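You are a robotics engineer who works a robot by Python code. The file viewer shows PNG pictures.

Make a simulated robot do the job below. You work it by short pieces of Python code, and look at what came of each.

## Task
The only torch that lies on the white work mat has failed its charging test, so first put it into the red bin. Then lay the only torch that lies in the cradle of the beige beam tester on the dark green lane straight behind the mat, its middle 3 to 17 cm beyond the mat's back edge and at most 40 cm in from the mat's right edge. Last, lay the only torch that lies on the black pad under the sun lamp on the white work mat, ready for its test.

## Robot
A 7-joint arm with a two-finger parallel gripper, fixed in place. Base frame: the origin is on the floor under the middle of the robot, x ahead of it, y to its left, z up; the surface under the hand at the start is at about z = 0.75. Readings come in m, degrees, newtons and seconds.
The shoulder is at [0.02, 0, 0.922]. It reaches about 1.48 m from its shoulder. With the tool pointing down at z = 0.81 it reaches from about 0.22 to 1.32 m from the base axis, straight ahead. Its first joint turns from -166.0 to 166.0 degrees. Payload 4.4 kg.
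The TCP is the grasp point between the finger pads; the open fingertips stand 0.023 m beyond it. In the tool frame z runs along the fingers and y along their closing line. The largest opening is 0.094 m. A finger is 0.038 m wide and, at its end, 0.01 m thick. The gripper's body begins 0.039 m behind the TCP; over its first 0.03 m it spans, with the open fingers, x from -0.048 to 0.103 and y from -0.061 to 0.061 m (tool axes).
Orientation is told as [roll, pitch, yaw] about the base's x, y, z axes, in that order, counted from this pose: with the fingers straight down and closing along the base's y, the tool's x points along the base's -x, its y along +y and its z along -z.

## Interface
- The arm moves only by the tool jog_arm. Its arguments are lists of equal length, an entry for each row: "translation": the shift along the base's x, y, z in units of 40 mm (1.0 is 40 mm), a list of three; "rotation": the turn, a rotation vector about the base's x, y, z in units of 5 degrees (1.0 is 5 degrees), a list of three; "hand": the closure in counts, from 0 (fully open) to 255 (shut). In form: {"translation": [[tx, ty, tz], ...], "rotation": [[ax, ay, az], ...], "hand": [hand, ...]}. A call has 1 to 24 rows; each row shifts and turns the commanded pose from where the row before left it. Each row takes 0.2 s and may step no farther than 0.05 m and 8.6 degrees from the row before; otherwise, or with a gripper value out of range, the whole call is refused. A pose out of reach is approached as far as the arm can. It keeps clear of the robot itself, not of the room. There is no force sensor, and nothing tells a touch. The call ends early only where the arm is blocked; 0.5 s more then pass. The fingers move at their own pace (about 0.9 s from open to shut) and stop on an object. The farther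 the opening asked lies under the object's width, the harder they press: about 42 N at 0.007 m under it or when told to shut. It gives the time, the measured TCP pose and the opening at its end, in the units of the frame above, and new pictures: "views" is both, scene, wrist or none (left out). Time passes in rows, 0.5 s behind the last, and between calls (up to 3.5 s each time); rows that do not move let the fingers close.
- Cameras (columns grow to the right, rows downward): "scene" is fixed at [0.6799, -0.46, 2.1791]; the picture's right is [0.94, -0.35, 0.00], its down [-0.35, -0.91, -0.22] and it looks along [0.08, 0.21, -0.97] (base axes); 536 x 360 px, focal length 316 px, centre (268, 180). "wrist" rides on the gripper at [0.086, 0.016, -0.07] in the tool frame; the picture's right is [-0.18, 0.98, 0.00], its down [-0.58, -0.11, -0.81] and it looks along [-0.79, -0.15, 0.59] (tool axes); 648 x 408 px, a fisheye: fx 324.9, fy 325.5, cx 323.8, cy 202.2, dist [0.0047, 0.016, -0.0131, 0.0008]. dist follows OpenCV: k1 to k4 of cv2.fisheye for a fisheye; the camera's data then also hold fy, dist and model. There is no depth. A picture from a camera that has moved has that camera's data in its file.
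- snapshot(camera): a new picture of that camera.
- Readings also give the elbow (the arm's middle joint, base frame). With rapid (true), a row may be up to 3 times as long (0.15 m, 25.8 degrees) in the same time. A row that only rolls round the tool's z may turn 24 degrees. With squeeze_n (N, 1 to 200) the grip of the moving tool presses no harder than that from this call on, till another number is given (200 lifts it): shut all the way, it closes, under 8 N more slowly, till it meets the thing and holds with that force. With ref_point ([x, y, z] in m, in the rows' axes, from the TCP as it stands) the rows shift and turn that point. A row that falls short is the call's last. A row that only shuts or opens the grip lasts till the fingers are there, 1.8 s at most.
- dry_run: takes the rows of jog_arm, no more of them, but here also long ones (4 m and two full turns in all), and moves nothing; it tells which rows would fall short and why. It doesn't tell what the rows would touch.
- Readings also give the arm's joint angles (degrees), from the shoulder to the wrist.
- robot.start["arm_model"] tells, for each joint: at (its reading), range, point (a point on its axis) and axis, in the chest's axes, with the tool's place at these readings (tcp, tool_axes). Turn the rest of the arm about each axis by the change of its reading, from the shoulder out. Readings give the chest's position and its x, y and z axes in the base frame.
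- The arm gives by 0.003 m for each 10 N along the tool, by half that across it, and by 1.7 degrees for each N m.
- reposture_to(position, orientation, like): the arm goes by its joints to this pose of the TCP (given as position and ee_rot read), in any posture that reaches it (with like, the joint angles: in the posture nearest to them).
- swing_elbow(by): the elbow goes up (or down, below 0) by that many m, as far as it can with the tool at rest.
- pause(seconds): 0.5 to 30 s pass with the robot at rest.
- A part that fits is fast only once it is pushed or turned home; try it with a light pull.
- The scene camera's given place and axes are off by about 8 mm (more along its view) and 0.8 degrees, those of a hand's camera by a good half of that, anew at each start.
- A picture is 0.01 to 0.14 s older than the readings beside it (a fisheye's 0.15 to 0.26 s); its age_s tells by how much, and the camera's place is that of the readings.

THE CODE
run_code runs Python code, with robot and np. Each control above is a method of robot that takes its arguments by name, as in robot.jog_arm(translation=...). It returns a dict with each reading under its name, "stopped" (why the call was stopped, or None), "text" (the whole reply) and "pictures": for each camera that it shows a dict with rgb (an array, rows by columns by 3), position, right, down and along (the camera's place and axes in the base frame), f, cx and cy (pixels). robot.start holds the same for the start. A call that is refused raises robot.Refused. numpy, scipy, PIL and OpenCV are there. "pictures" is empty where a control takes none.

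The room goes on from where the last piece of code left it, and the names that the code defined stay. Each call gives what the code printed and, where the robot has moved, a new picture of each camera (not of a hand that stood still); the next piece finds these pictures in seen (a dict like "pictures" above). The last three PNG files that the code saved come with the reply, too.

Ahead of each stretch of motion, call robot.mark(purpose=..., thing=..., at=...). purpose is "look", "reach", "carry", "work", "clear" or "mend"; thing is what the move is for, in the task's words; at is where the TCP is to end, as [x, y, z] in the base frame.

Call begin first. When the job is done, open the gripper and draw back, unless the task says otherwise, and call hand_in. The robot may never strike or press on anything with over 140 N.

Request:
begin()

```text
The code runs in /workdir/runs/start0.
clock: 0.0
position: [0.6071, -0.2907, 1.1369]
ee_rot: [0.0, -0.2, 0.0]
gripper_width: 0.0938
joint angles: [26.4, -3.9, 15.0, 108.8, 0.0, 60.1, -26.4]
elbow: [0.099, -0.0424, 1.5805]
chest position: [0.0, 0.0, 0.9228]
chest axes: [[1.0, 0.0, 0.0], [0.0, 1.0, 0.0], [0.0, 0.0, 1.0]]
at 0 s; pictures: scene, wrist
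```

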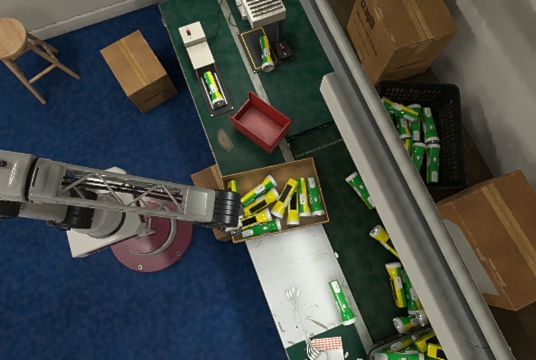

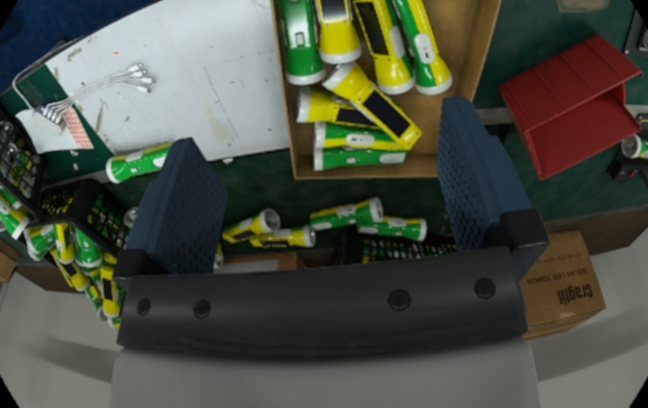

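```python
import cv2, json
from PIL import Image
S=robot.start
print(S.keys())
for k,v in S.items():
    if k not in('pictures',): print(k,v)
for c,p in S['pictures'].items():
    print(c,{k:v for k,v in p.items() if k!='rgb'})
def save(rgb,name,box=None,scale=3):
    im=Image.fromarray(np.asarray(rgb).astype(np.uint8))
    if box: im=im.crop(box)
    im=im.resize((int(im.width*scale),int(im.height*scale)),Image.LANCZOS)
    im.save(name)
sc=S['pictures']['scene']; wr=S['pictures']['wrist']
save(sc['rgb'],'a.png',scale=3)
save(sc['rgb'],'b.png',(160,0,340,180),6)
save(sc['rgb'],'c.png',(230,150,450,360),5)
```

```text
dict_keys(['stopped', 'text', 'clock', 'position', 'ee_rot', 'gripper_width', 'joint angles', 'elbow', 'chest position', 'chest axes', 'pictures', 'arm_model'])
stopped None
text clock: 0.0
position: [0.6071, -0.2907, 1.1369]
ee_rot: [0.0, -0.2, 0.0]
gripper_width: 0.0938
joint angles: [26.4, -3.9, 15.0, 108.8, 0.0, 60.1, -26.4]
elbow: [0.099, -0.0424, 1.5805]
chest position: [0.0, 0.0, 0.9228]
chest axes: [[1.0, 0.0, 0.0], [0.0, 1.0, 0.0], [0.0, 0.0, 1.0]]
clock 0.0
position [0.6071, -0.2907, 1.1369]
ee_rot [0.0, -0.2, 0.0]
gripper_width 0.0938
joint angles [26.4, -3.9, 15.0, 108.8, 0.0, 60.1, -26.4]
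elbow [0.099, -0.0424, 1.5805]
chest position [0.0, 0.0, 0.9228]
chest axes [[1.0, 0.0, 0.0], [0.0, 1.0, 0.0], [0.0, 0.0, 1.0]]
arm_model {'at': [26.36, -3.91, 14.98, 108.76, 0.01, 60.08, -26.36], 'range': [[-164.0, 164.0], [-84.0, 118.0], [-26.0, 95.0], [2.0, 147.0], [-164.0, 164.0], [-115.0, 115.0], [-172.0, 172.0]], 'point': [[0.02, 0.0, -0.2219], [0.02, 0.0, 0.0], [-0.0007, 0.0102, 0.3372], [0.1005, -0.0399, 0.6595], [0.2776, -0.1277, 0.6026], [0.6074, -0.2911, 0.3916], [0.6075, -0.2912, 0.3216]], 'axis': [[0.0, 0.0, -1.0], [0.4441, 0.896, 0.0], [0.4441, 0.896, 0.0], [0.4441, 0.896, 0.0], [0.7773, -0.3852, -0.4974], [0.4442, 0.896, 0.0001], [0.0014, -0.0006, -1.0]], 'slides': [False, False, False, False, False, False, False], 'tcp': [0.6076, -0.2912, 0.2146], 'tool_axes': [[-1.0, 0.0002, -0.0014], [0.0002, 1.0, -0.0006], [0.0014, -0.0006, -1.0]]}
scene {'position': array([ 0.6799, -0.46  ,  2.1791]), 'right': array([ 0.935 , -0.3546,  0.    ]), 'down': array([-0.3457, -0.9114, -0.2232]), 'along': array([ 0.0792,  0.2087, -0.9748]), 'f': 315.9, 'cx': 268.0, 'cy': 180.0, 'age_s': 0.049}
wrist {'position': array([ 0.5193, -0.2744,  1.2068]), 'right': array([ 1.842e-01,  9.829e-01, -9.000e-04]), 'down': array([ 0.5796, -0.1079,  0.8078]), 'along': array([ 0.7938, -0.1493, -0.5895]), 'f': 324.9, 'cx': 323.8, 'cy': 202.2, 'fy': 325.5, 'dist': array([ 0.0047,  0.016 , -0.0131,  0.0008]), 'model': 'fisheye', 'age_s': 0.213}
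at 0 s; pictures: a.png, b.png, c.png
```

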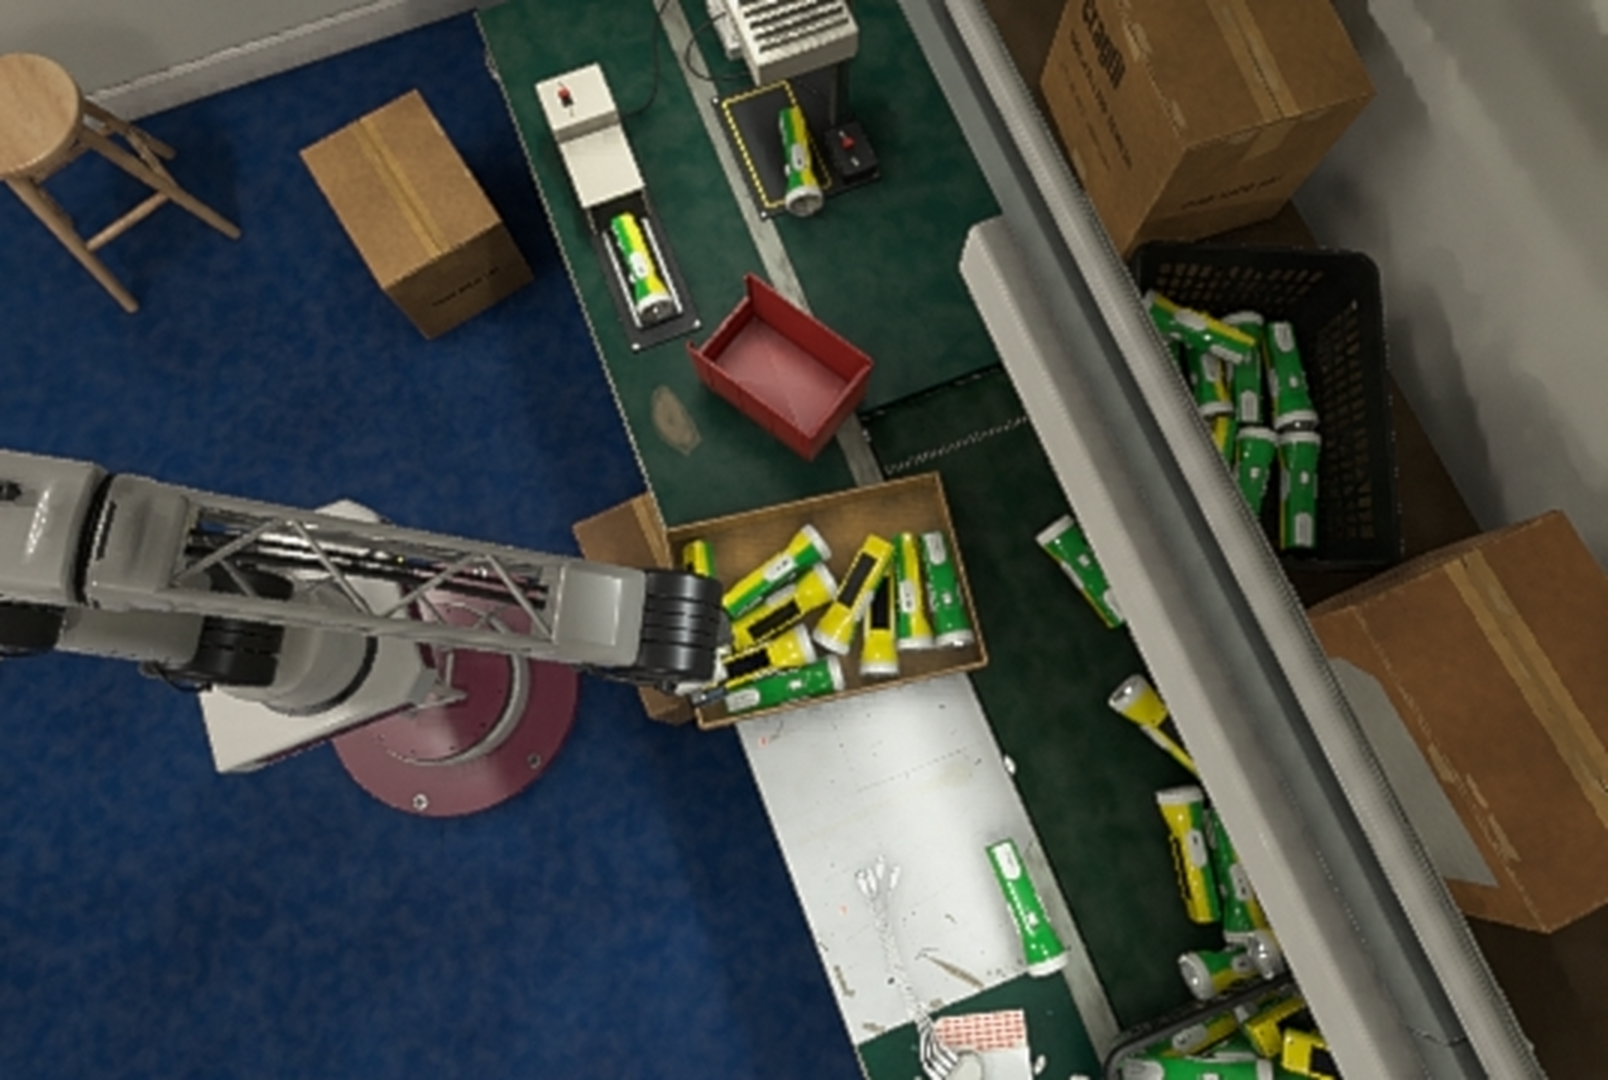

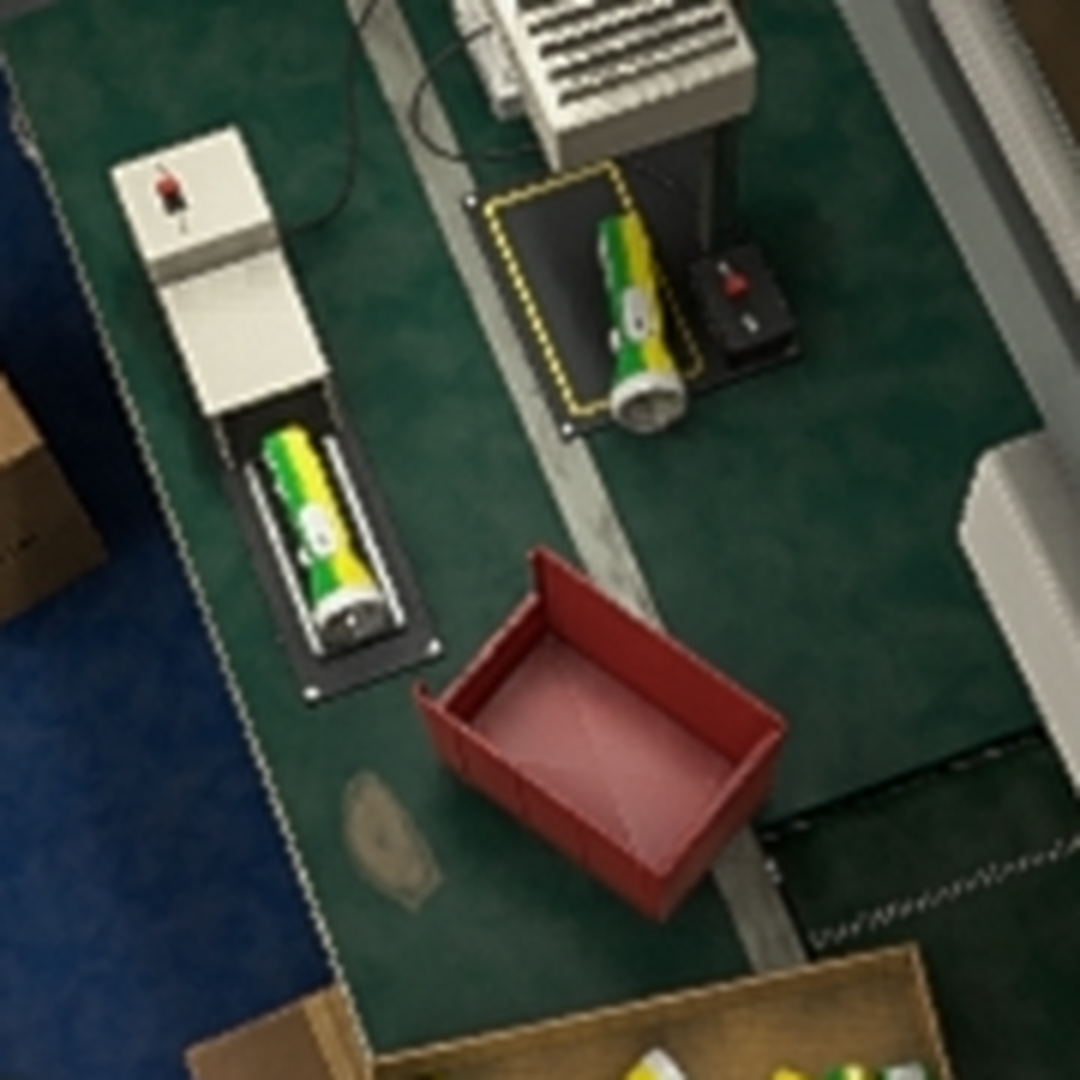

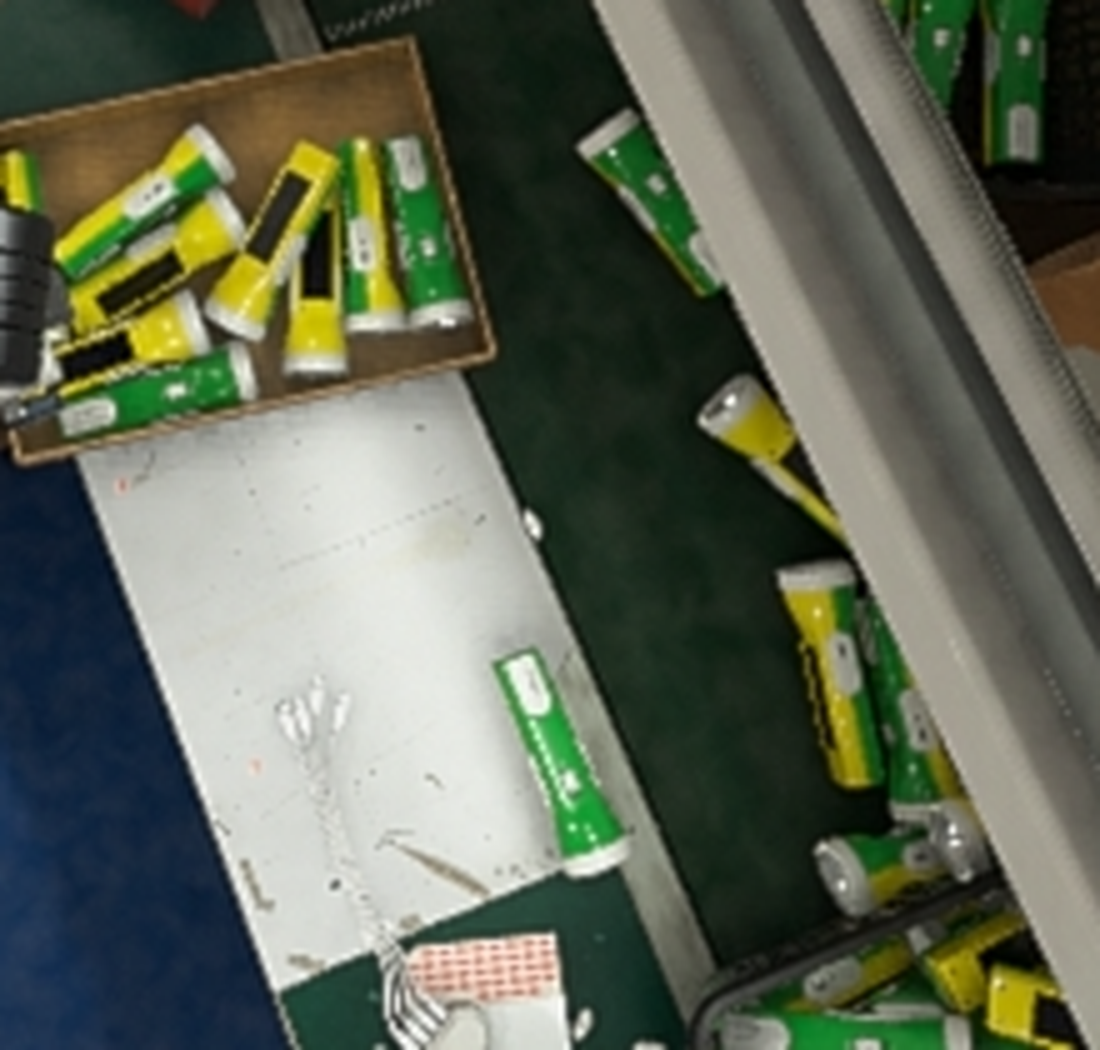

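```python
def ray(p,u,v):
    if p.get('model')=='fisheye':
        K=np.array([[p['f'],0,p['cx']],[0,p['fy'],p['cy']],[0,0,1]])
        xd=(u-p['cx'])/p['f']; yd=(v-p['cy'])/p['fy']; td=np.hypot(xd,yd); t=td; k=p['dist']
        for _ in range(30):
            t=td/(1+k[0]*t**2+k[1]*t**4+k[2]*t**6+k[3]*t**8)
        d=np.array([np.sin(t)*xd/max(td,1e-9),np.sin(t)*yd/max(td,1e-9),np.cos(t)])
    else:
        d=np.array([(u-p['cx'])/p['f'],(v-p['cy'])/p['f'],1])
    d=d[0]*p['right']+d[1]*p['down']+d[2]*p['along']
    return d/np.linalg.norm(d)
def bp(p,u,v,z):
    d=ray(p,u,v); t=(z-p['position'][2])/d[2]; return p['position']+t*d
def proj(p,X):
    X=np.atleast_2d(X)-p['position']; x=X@p['right']; y=X@p['down']; z=X@p['along']
    if p.get('model')=='fisheye':
        r=np.hypot(x,y); t=np.arctan2(r,z); k=p['dist']
        td=t*(1+k[0]*t**2+k[1]*t**4+k[2]*t**6+k[3]*t**8)
        return np.stack([p['cx']+p['f']*td*x/np.maximum(r,1e-9),p['cy']+p['fy']*td*y/np.maximum(r,1e-9)],1)
    return np.stack([p['cx']+p['f']*x/z,p['cy']+p['f']*y/z],1)
def tri(obs):
    A=np.zeros((3,3));b=np.zeros(3)
    for p,u,v in obs:
        d=ray(p,u,v);M=np.eye(3)-np.outer(d,d);A+=M;b+=M@p['position']
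    X=np.linalg.solve(A,b)
    return X,[np.round(proj(p,X)[0]-[u,v],1) for p,u,v in obs]
np.set_printoptions(precision=4,suppress=True)
def B(u,v): return (160+u/6-.5,v/6-.5)
def C(u,v): return (230+u/5-.5,150+v/5-.5)
for n,uv,z in [('mat FL',C(80,460),.75),('mat BL',C(462,372),.75),('mat FR',C(280,990),.75),('mat R edge',C(560,872),.75),('mat back',C(560,620),.75),
 ('t1 tail',C(516,655),.77),('t1 head',C(597,865),.775),('t2 tail',B(283,432),.79),('t2 head',B(352,620),.79),('t3 tail',B(622,218),.78),('t3 head',B(650,405),.78),
 ('bin1',B(537,548),.85),('bin2',B(787,725),.85),('bin3',B(665,880),.85),('bin4',B(418,688),.85),
 ('pad1',B(470,202),.755),('pad2',B(568,430),.755),('pad3',B(797,350),.755),
 ('testerbase1',B(312,693),.755),('testerbase2',B(436,648),.755),
 ('box1',C(415,38),.85),('box2',C(495,355),.85),('box3',C(15,462),.85)]:
    print(n,bp(sc,*uv,z))
save(wr['rgb'],'a.png',scale=2.5)
# orthographic
def ortho(p,z,x0,x1,y0,y1,res=0.0012,name='o.png'):
    xs=np.arange(x1,x0,-res); ys=np.arange(y1,y0,-res)
    X,Y=np.meshgrid(xs,ys,indexing='ij')
    uv=proj(p,np.stack([X.ravel(),Y.ravel(),np.full(X.size,z)],1)).astype(np.float32)
    im=cv2.remap(np.asarray(p['rgb']).astype(np.uint8),uv[:,0].reshape(X.shape),uv[:,1].reshape(X.shape),cv2.INTER_CUBIC).copy()
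    st=0.1 if (y1-y0)>0.7 else 0.05
    for x in np.arange(np.ceil(x0/st)*st,x1,st):
        r=int((x1-x)/res); cv2.line(im,(0,r),(12,r),(255,0,255),1); cv2.putText(im,'%.2f'%x,(14,r+4),0,.45,(255,0,255),1)
        for y in np.arange(np.ceil(y0/st)*st,y1,st):
            c=int((y1-y)/res); cv2.drawMarker(im,(c,r),(255,0,255),cv2.MARKER_CROSS,6)
    for y in np.arange(np.ceil(y0/st)*st,y1,st):
        c=int((y1-y)/res); cv2.putText(im,'%.2f'%y,(c-18,14),0,.45,(255,0,255),1)
    Image.fromarray(im).save(name)
ortho(sc,.75,.3,1.4,-1.1,0.9,0.0012,'b.png')
```

```text
mat FL [ 0.6031 -0.3807  0.75  ]
mat BL [ 0.9508 -0.4294  0.75  ]
mat FR [ 0.6115 -0.8446  0.75  ]
mat R edge [ 0.8648 -0.8436  0.75  ]
mat back [ 0.9468 -0.6571  0.75  ]
t1 tail [ 0.8964 -0.6673  0.77  ]
t1 head [ 0.8923 -0.8428  0.775 ]
t2 tail [0.7053 0.4534 0.79  ]
t2 head [0.7043 0.2755 0.79  ]
t3 tail [1.0368 0.5498 0.78  ]
t3 head [0.9963 0.3762 0.78  ]
bin1 [0.8556 0.2503 0.85  ]
bin2 [0.9814 0.0465 0.85  ]
bin3 [ 0.852  -0.0355  0.85  ]
bin4 [0.7319 0.1732 0.85  ]
pad1 [0.9261 0.6292 0.755 ]
pad2 [0.9295 0.3936 0.755 ]
pad3 [1.1366 0.3957 0.755 ]
testerbase1 [0.654  0.2447 0.755 ]
testerbase2 [0.7608 0.2464 0.755 ]
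box1 [ 1.0071 -0.1483  0.85  ]
box2 [ 0.9633 -0.4283  0.85  ]
box3 [ 0.5577 -0.3687  0.85  ]
at 0 s; pictures: a.png, b.png
```

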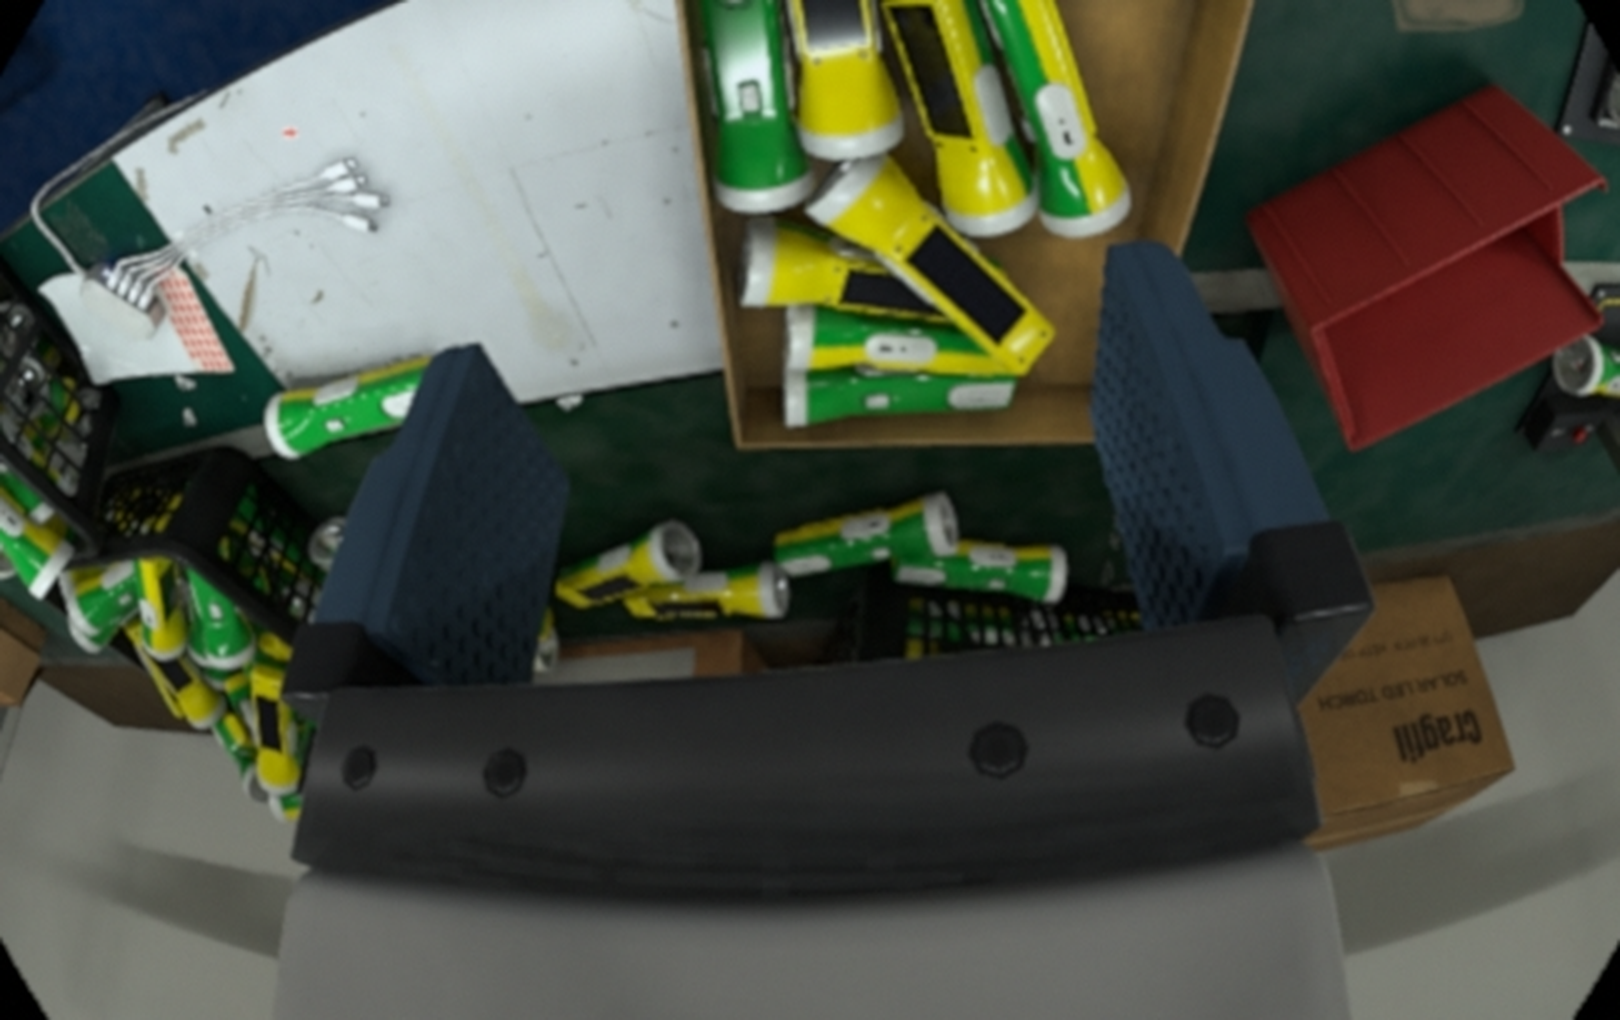

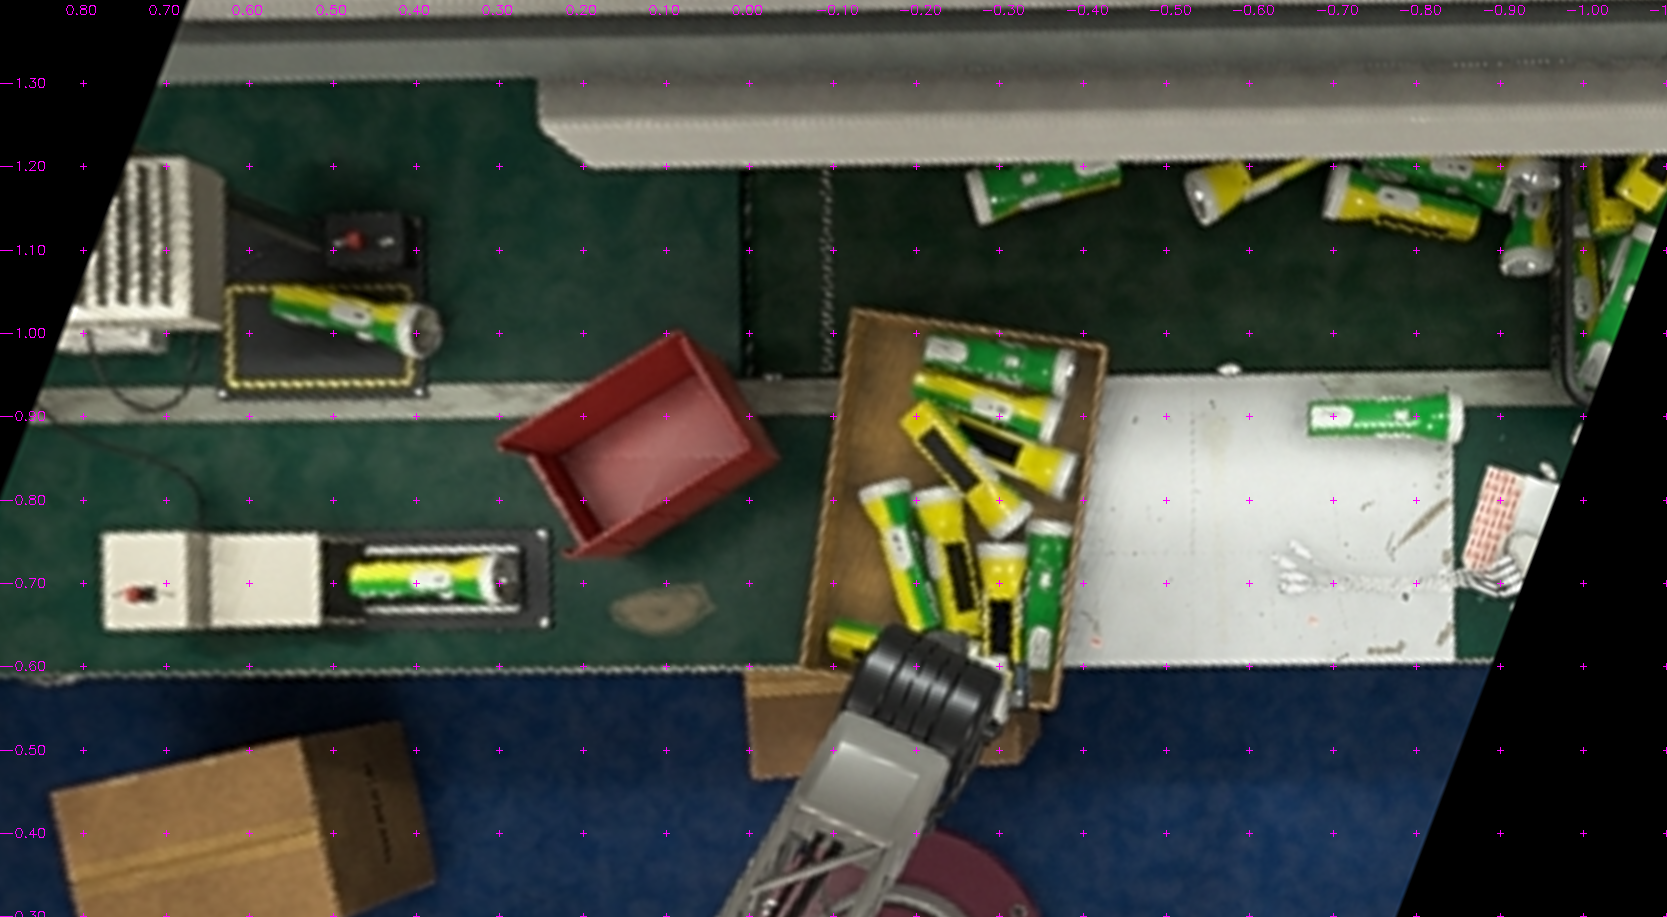

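```python
def W(u,v): return (u/2.5-.5,v/2.5-.5)
pairs={'mat FR':(C(280,990),W(113,162)),'red dot':(C(255,767),W(290,132)),'boxBR':(C(495,355),W(738,447)),'white bit':(C(532,523),W(570,402)),
'binA':(B(665,880),W(1249,217)),'binB':(B(787,725),W(1355,448)),'binC':(B(537,548),W(1602,325)),'binD':(B(418,688),W(1604,185)),
'dot':(C(419,428),W(674,324)),'t1 switch':(C(570,780),W(337,425)),'t3 head':(B(650,408),W(1575,366)),'lampswitch':(B(736,285),W(1580,436)),'tbase2':(B(436,648),W(1567,130)),
'blackdot':(C(335,885),W(208,209))}
for n,(a,b) in pairs.items():
    print(n,*tri([(sc,*a),(wr,*b)]))
im=np.asarray(Image.open('a.png')).copy()
for z in [1.0,1.1,1.2,1.3,1.4,1.5]:
    P0=bp(sc,962/3,268/3,z);P1=bp(sc,1340/3,1079/3,z)
    print(z,P0,P1)
    pts=proj(wr,np.array([P0+(P1-P0)*t for t in np.linspace(0,1.5,60)]))*2.5
    cv2.polylines(im,[pts.astype(np.int32)],False,(255,0,255),1)
    cv2.putText(im,str(z),tuple(pts[0].astype(int)),0,.6,(255,0,255),2)
Image.fromarray(im).save('b.png')
```

```text
mat FR [ 0.6096 -0.8502  0.7302] [array([-0.2,  0.1]), array([0.3, 0.3])]
red dot [ 0.657  -0.6782  0.7241] [array([ 0.4, -0.4]), array([-1. , -0.7])]
boxBR [ 0.9757 -0.4224  0.8013] [array([ 0. , -1.2]), array([-2.6, -0.5])]
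white bit [ 0.9615 -0.5712  0.7375] [array([ 0.2, -0.8]), array([-1.6, -0.5])]
binA [0.8706 0.0004 0.7206] [array([0.8, 0.9]), array([ 2.8, -0.6])]
binB [0.9746 0.0441 0.8703] [array([-0.9, -0.9]), array([-2.8,  0.6])]
binC [0.8507 0.2369 0.8777] [array([-0.3, -0.2]), array([-0.8,  0.4])]
binD [0.7291 0.1596 0.8813] [array([-0.4, -0.1]), array([-0.9,  0.6])]
dot [ 0.9003 -0.4577  0.7334] [array([ 0.1, -1. ]), array([-2.2, -0.6])]
t1 switch [ 0.9    -0.7722  0.777 ] [array([ 0.3, -0.6]), array([-1.1, -0.5])]
t3 head [0.9925 0.3687 0.7896] [array([-0.2, -0.1]), array([-0.3,  0.1])]
lampswitch [1.0985 0.4465 0.795 ] [array([-0.1, -0.1]), array([-0.2,  0.1])]
tbase2 [0.7582 0.2436 0.7642] [array([-0.5, -0.2]), array([-1. ,  0.7])]
blackdot [ 0.6856 -0.7905  0.7275] [array([ 0.2, -0.3]), array([-0.6, -0.4])]
1.0 [1.1127 0.0723 1.    ] [ 1.1202 -1.006   1.    ]
1.1 [1.076  0.0272 1.1   ] [ 1.0828 -0.9597  1.1   ]
1.2 [ 1.0393 -0.018   1.2   ] [ 1.0455 -0.9134  1.2   ]
1.3 [ 1.0026 -0.0631  1.3   ] [ 1.0082 -0.8671  1.3   ]
1.4 [ 0.9659 -0.1083  1.4   ] [ 0.9708 -0.8208  1.4   ]
1.5 [ 0.9292 -0.1534  1.5   ] [ 0.9335 -0.7745  1.5   ]
at 0 s; pictures: b.png
```

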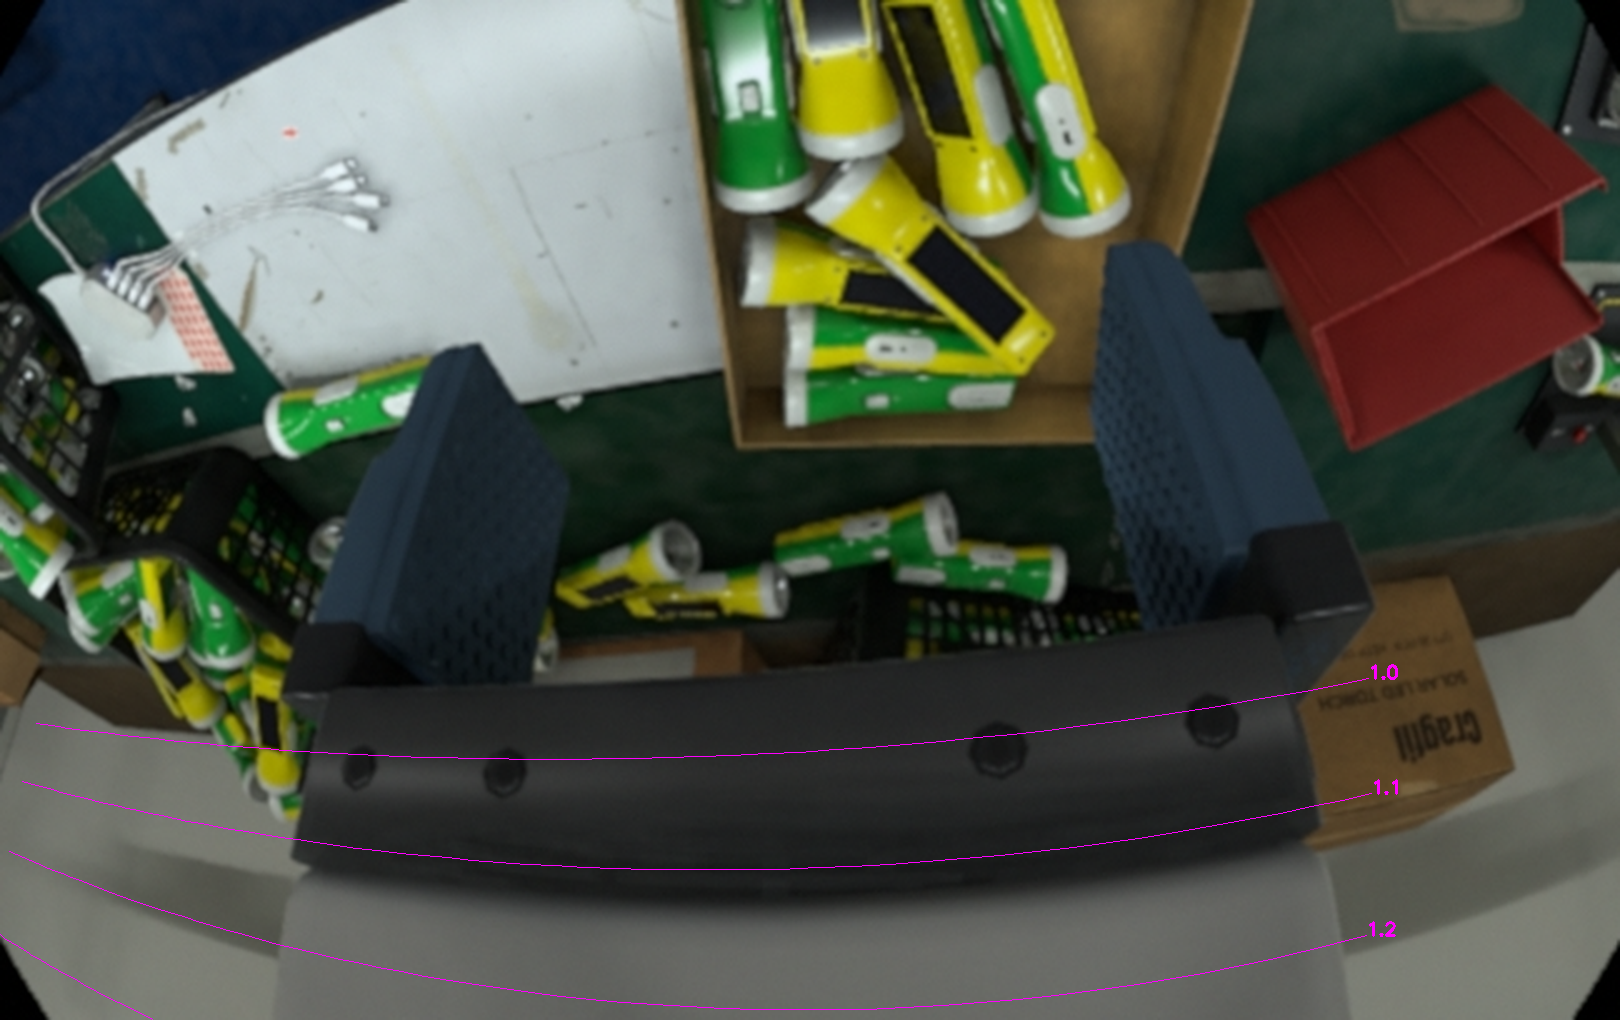

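```python
from scipy.spatial.transform import Rotation as Rot, Slerp
from scipy.interpolate import PchipInterpolator
cmd={'p':np.array(S['position'],float),'R':Rot.from_euler('xyz',[0,0,0],degrees=True),'h':0}
def RR(yaw,roll=0,pitch=0): return Rot.from_euler('xyz',[roll,pitch,yaw],degrees=True)
def plan(wps,vmax=0.045,wmax=7.5,rad=0.04,hand=None,hwin=(0,1),n=None):
    """wps: list of (pos,Rot or None); corners rounded; eased timing"""
    P=[cmd['p']];Rs=[cmd['R']]
    for p,r in wps:
        P.append(np.array(p,float));Rs.append(r if r is not None else Rs[-1])
    P=np.array(P)
    L=[max(np.linalg.norm(P[i+1]-P[i])/vmax,np.degrees((Rs[i+1]*Rs[i].inv()).magnitude())/wmax,1e-3) for i in range(len(P)-1)]
    s=np.r_[0,np.cumsum(L)]; ds=0.02
    ss=np.linspace(0,s[-1],max(int(s[-1]/ds),20))
    pos=np.stack([np.interp(ss,s,P[:,k]) for k in range(3)],1)
    rv=np.array([(r*Rs[0].inv()).as_rotvec() for r in Rs]); rot=np.stack([np.interp(ss,s,rv[:,k]) for k in range(3)],1)
    w=int(rad/vmax/ds)
    if len(P)>2 and w>0:
        w=min(w,len(ss)-2)
        def sm(a):
            e=np.r_[2*a[0]-a[w:0:-1],a,2*a[-1]-a[-2:-w-2:-1]]; k=np.ones(2*w+1)/(2*w+1)
            return np.stack([np.convolve(e[:,j],k,'valid') for j in range(3)],1)
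        pos=sm(pos);rot=sm(rot)
    N=n or int(np.ceil(s[-1]+1.5))
    v=np.ones(N)
    if N>=5: v[0]=.45;v[1]=.85;v[-1]=.3;v[-2]=.7
    elif N>=3: v[0]=.6;v[-1]=.5
    u=np.r_[0,np.cumsum(v)]/v.sum()*s[-1]
    pp=np.stack([np.interp(u,ss,pos[:,k]) for k in range(3)],1)
    rr=[Rot.from_rotvec([np.interp(t,ss,rot[:,k]) for k in range(3)])*Rs[0] for t in u]
    T=np.diff(pp,axis=0)/0.04
    A=np.array([np.degrees((rr[i+1]*rr[i].inv()).as_rotvec())/5 for i in range(N)])
    h1=cmd['h'] if hand is None else hand
    H=[int(h1) if (i+1)/N>=hwin[0] else int(cmd['h']) for i in range(N)]
    return dict(translation=T.tolist(),rotation=A.tolist(),hand=H),pp,rr
log=[]
def rep(r):
    print({k:r.get(k) for k in ('stopped','clock','position','ee_rot','gripper_width','joint angles','elbow')})
def go(wps,views='both',extra={},**kw):
    rows,pp,rr=plan(wps,**kw); N=len(rows['hand'])
    assert N<=24,N
    r=robot.jog_arm(**rows,views=views,**extra)
    cmd['p']=pp[-1];cmd['R']=rr[-1];cmd['h']=rows['hand'][-1]
    rep(r); log.append(r); print('rows',N,'err',np.array(r['position'])-cmd['p'])
    return r
def grip(h,n=1,views='both',**extra):
    r=robot.jog_arm(translation=[[0,0,0]]*n,rotation=[[0,0,0]]*n,hand=[h]*n,views=views,**extra)
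    cmd['h']=h;rep(r);log.append(r);return r
def dry(wps,**kw):
    rows,pp,rr=plan(wps,**kw); print(len(rows['hand']),robot.dry_run(**rows)['text'])
tgt=[0.897,-0.765,0.89]
dry([(tgt,RR(90))])
robot.mark(purpose='reach',thing='torch on the white work mat',at=[0.897,-0.755,0.775])
r=go([(tgt,RR(90))])
w1=r['pictures']['wrist'];s1=r['pictures']['scene']
print({k:v for k,v in w1.items() if k!='rgb'})
save(w1['rgb'],'a.png',scale=2.5);save(s1['rgb'],'b.png',scale=3)
```

```text
16 every row is in reach
{'stopped': None, 'clock': 3.8, 'position': [0.8975, -0.7668, 0.8887], 'ee_rot': [0.1, -0.3, 90.1], 'gripper_width': 0.0938, 'joint angles': [41.2, 50.1, 9.1, 54.3, 0.2, 66.8, -131.3], 'elbow': [0.454, -0.3795, 1.271]}
rows 16 err [ 0.0005 -0.0018 -0.0013]
{'position': array([ 0.8806, -0.8525,  0.9587]), 'right': array([-0.9831,  0.1833,  0.0046]), 'down': array([0.1112, 0.576 , 0.8099]), 'along': array([ 0.1457,  0.7967, -0.5867]), 'f': 324.9, 'cx': 323.8, 'cy': 202.2, 'fy': 325.5, 'dist': array([ 0.0047,  0.016 , -0.0131,  0.0008]), 'model': 'fisheye', 'age_s': 0.219}
at 4 s; pictures: scene, wrist, a.png, b.png
```

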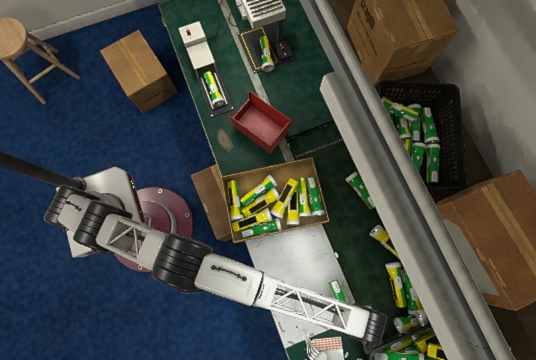

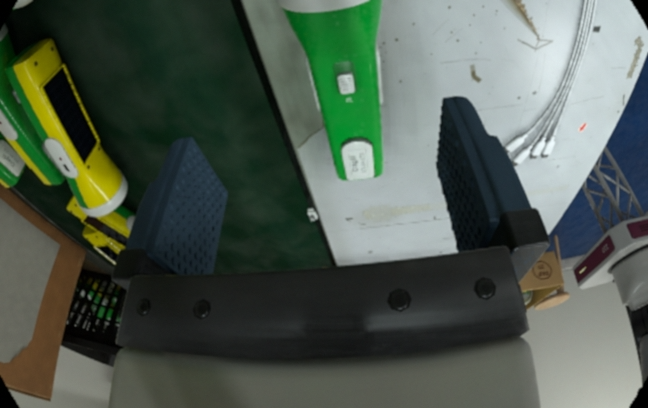

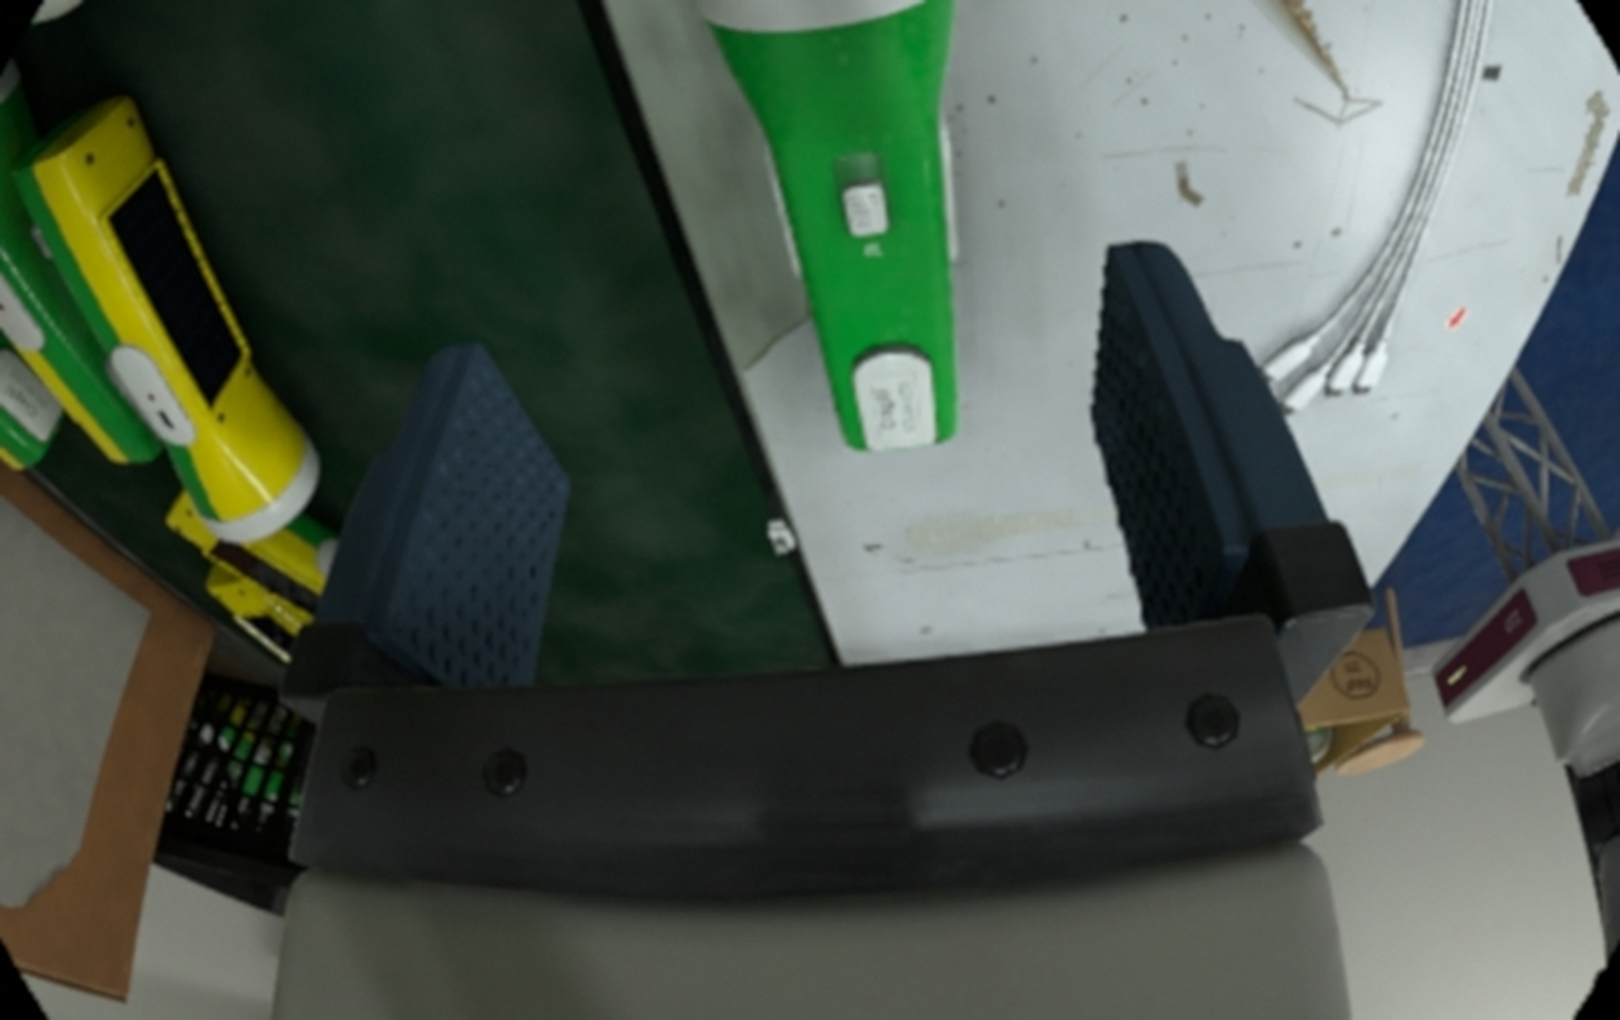

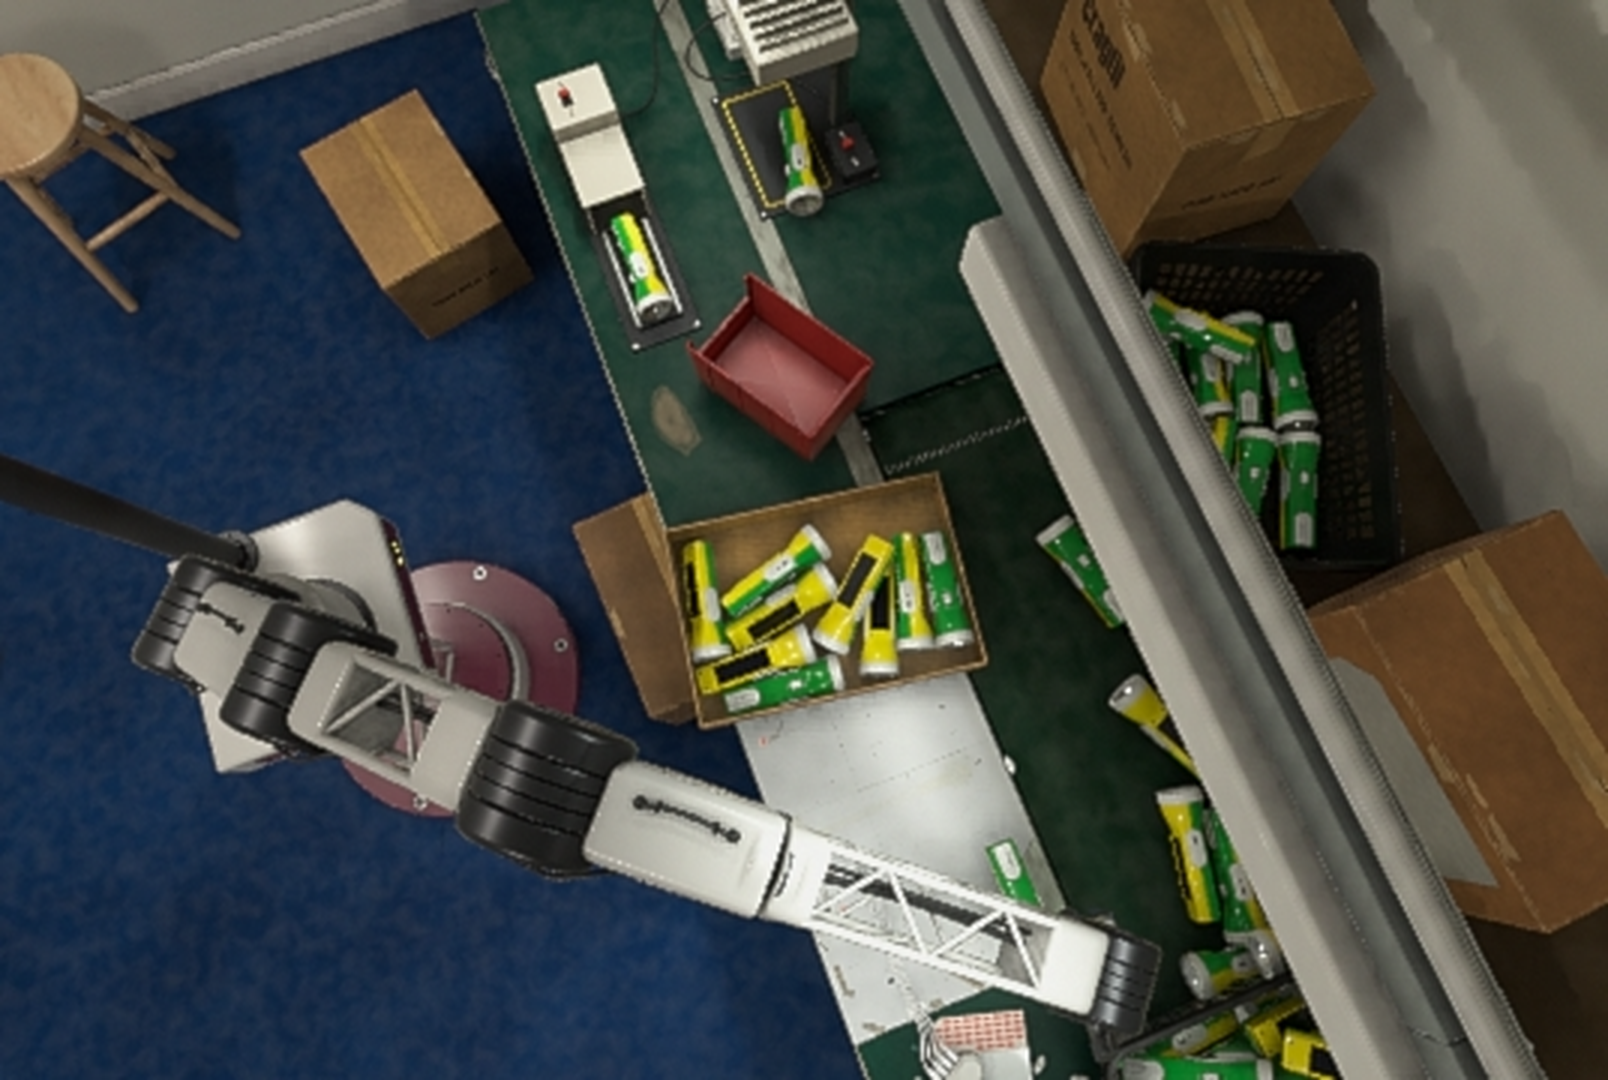

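```python
from scipy.optimize import least_squares
pics={'s':sc,'w0':wr,'w1':w1}
OBS={
'reddot':{'s':C(255,767),'w0':W(290,132),'w1':W(1457,318)},
'blackdot':{'s':C(335,885),'w0':W(208,209),'w1':W(1492,73)},
'whitebit':{'s':C(532,523),'w0':W(570,402),'w1':W(781,538)},
'dot':{'s':C(419,428),'w0':W(674,324),'w1':W(926,630)},
'dot2':{'s':C(481,519),'w0':W(574,362),'w1':W(873,547)},
'smudge':{'s':C(433,780),'w0':W(318,296),'w1':W(1187,186)},
'switch1':{'s':C(570,780),'w0':W(337,425),'w1':W(866,207)},
'matFR':{'s':C(280,990),'w0':W(113,162)},
'boxBR':{'s':C(495,355),'w0':W(738,447)},
'binB':{'s':B(787,725),'w0':W(1355,448)},
'binC':{'s':B(537,548),'w0':W(1602,325)},
'binD':{'s':B(418,688),'w0':W(1604,185)},
'lampsw':{'s':B(736,285),'w0':W(1580,436)},
'tbase2':{'s':B(436,648),'w0':W(1567,130)},
}
def corr(p,x):
    q=dict(p); M=np.stack([p['right'],p['down'],p['along']],1)
    e=x[6:12] if p.get('model')=='fisheye' else x[0:6]
    q['position']=p['position']+M@e[:3]; M2=M@Rot.from_rotvec(e[3:]).as_matrix()
    q['right'],q['down'],q['along']=M2.T; return q
CAL=np.zeros(12)
flat=['reddot','blackdot','dot','dot2','smudge','matFR']
def ba():
    global CAL,PT
    names=list(OBS); X0=[tri([(pics[k],*uv) for k,uv in OBS[n].items()])[0] for n in names]
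    sig=np.r_[.006,.006,.012,[np.radians(.6)]*3,[.004]*3,[np.radians(.4)]*3]
    wk=[k for k in pics if k!='s']
    def f(x):
        cp={k:corr(p,x) for k,p in pics.items()}
        E=x[13:13+6*len(wk)].reshape(-1,6)
        for k,e in zip(wk,E): cp[k]=corr(cp[k],np.r_[np.zeros(6),e])
        X=x[13+6*len(wk):].reshape(-1,3); r=[x[:12]/sig,(E/np.r_[[.0007]*3,[np.radians(.15)]*3]).ravel()]
        for n,P in zip(names,X):
            for k,uv in OBS[n].items(): r.append((proj(cp[k],P)[0]-uv)/(.5 if k=='s' else .8))
            if n in flat: r.append([(P[2]-x[12])/.0007])
        return np.concatenate(r)
    o=least_squares(f,np.r_[np.zeros(12),.75,np.zeros(6*len(wk)),np.ravel(X0)],loss='soft_l1',x_scale=.01)
    CAL=o.x[:12]; X=o.x[13+6*len(wk):].reshape(-1,3); PT=dict(zip(names,X))
    print('cost',o.cost,'cal',CAL[:3],np.degrees(CAL[3:6]),CAL[6:9],np.degrees(CAL[9:12]),'zmat',o.x[12])
    for n,P in PT.items(): print(n,P,{k:np.round(proj(corr(pics[k],CAL),P)[0]-uv,1).tolist() for k,uv in OBS[n].items()})
ba()
cs=corr(sc,CAL);c1=corr(w1,CAL)
ortho(c1,.775,.78,1.02,-.88,-.6,.0003,'a.png')
```

```text
cost 3.9764369420660604 cal [-0.0016 -0.0016  0.0136] [ 0.5053 -0.3332  0.4298] [ 0.     -0.0007 -0.003 ] [-0.0364  0.2732  0.0077] zmat 0.7519368236974212
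reddot [ 0.65   -0.6512  0.752 ] {'s': [0.1, -0.4], 'w0': [0.1, -0.2], 'w1': [0.1, -0.3]}
blackdot [ 0.6774 -0.7609  0.752 ] {'s': [0.0, -0.2], 'w0': [-0.1, -0.2], 'w1': [-0.1, -0.2]}
whitebit [ 0.9472 -0.554   0.7544] {'s': [0.1, 0.2], 'w0': [0.4, -0.1], 'w1': [0.0, 0.1]}
dot [ 0.8875 -0.4435  0.7519] {'s': [-0.1, 0.2], 'w0': [0.4, 0.1], 'w1': [0.1, -0.0]}
dot2 [ 0.9072 -0.5345  0.7519] {'s': [-0.1, 0.1], 'w0': [0.1, -0.0], 'w1': [-0.0, 0.2]}
smudge [ 0.7857 -0.7159  0.7518] {'s': [0.2, -0.0], 'w0': [0.3, 0.2], 'w1': [0.2, -0.0]}
switch1 [ 0.8853 -0.7472  0.7948] {'s': [-0.1, -0.1], 'w0': [-0.2, -0.2], 'w1': [-0.1, 0.0]}
matFR [ 0.6047 -0.8198  0.752 ] {'s': [-0.0, 0.2], 'w0': [0.6, -0.3]}
boxBR [ 0.9633 -0.4102  0.8142] {'s': [-0.0, 0.0], 'w0': [0.2, -0.0]}
binB [0.972  0.0539 0.8718] {'s': [-0.3, -0.3], 'w0': [-0.4, 0.2]}
binC [0.8514 0.2513 0.875 ] {'s': [0.1, 0.0], 'w0': [0.3, 0.1]}
binD [0.7299 0.1769 0.8746] {'s': [0.1, 0.0], 'w0': [0.2, 0.1]}
lampsw [1.0983 0.4592 0.7956] {'s': [0.1, 0.1], 'w0': [0.4, 0.1]}
tbase2 [0.7593 0.2639 0.7545] {'s': [-0.1, -0.0], 'w0': [0.1, 0.2]}
at 4 s; pictures: a.png
```

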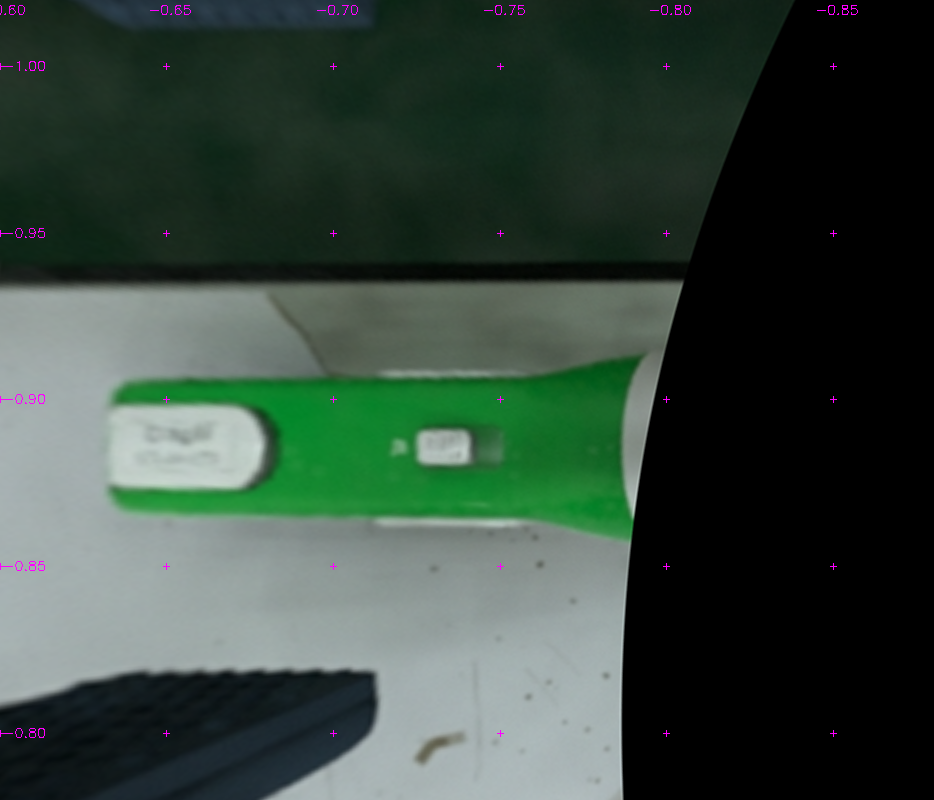

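```python
c0=corr(wr,CAL)
acc=np.mean([robot.snapshot(camera='scene')['pictures']['scene']['rgb'].astype(float) for _ in range(6)],0)
save(np.clip(255*(acc/255)**.75,0,255),'a.png',(220,82,300,162),13)
save(np.clip(255*(wr['rgb']/255)**.7,0,255),'b.png',(488,20,648,200),6)
ortho(cs,.752,.5,1.3,-1.0,0.8,0.0011,'c.png')
for v in (60,120,175):
    print(bp(c1,*W(775+(v-60)*0,200),.775))
for n,uv,z in [('tailL',W(845,440),.785),('tailR',W(957,432),.785),('ring',W(820,28),.805),('ovalL',W(783,205),.775),('ovalR',W(952,190),.775),('label front',W(892,355),.79)]:
    print(n,bp(c1,*uv,z))
```

```text
[ 0.9091 -0.7408  0.775 ]
[ 0.9091 -0.7408  0.775 ]
[ 0.9091 -0.7408  0.775 ]
tailL [ 0.9043 -0.6521  0.785 ]
tailR [ 0.8671 -0.6495  0.785 ]
ring [ 0.8876 -0.7978  0.805 ]
ovalL [ 0.9073 -0.7388  0.775 ]
ovalR [ 0.8626 -0.7362  0.775 ]
label front [ 0.8847 -0.6927  0.79  ]
at 4 s; pictures: a.png, b.png, c.png
```

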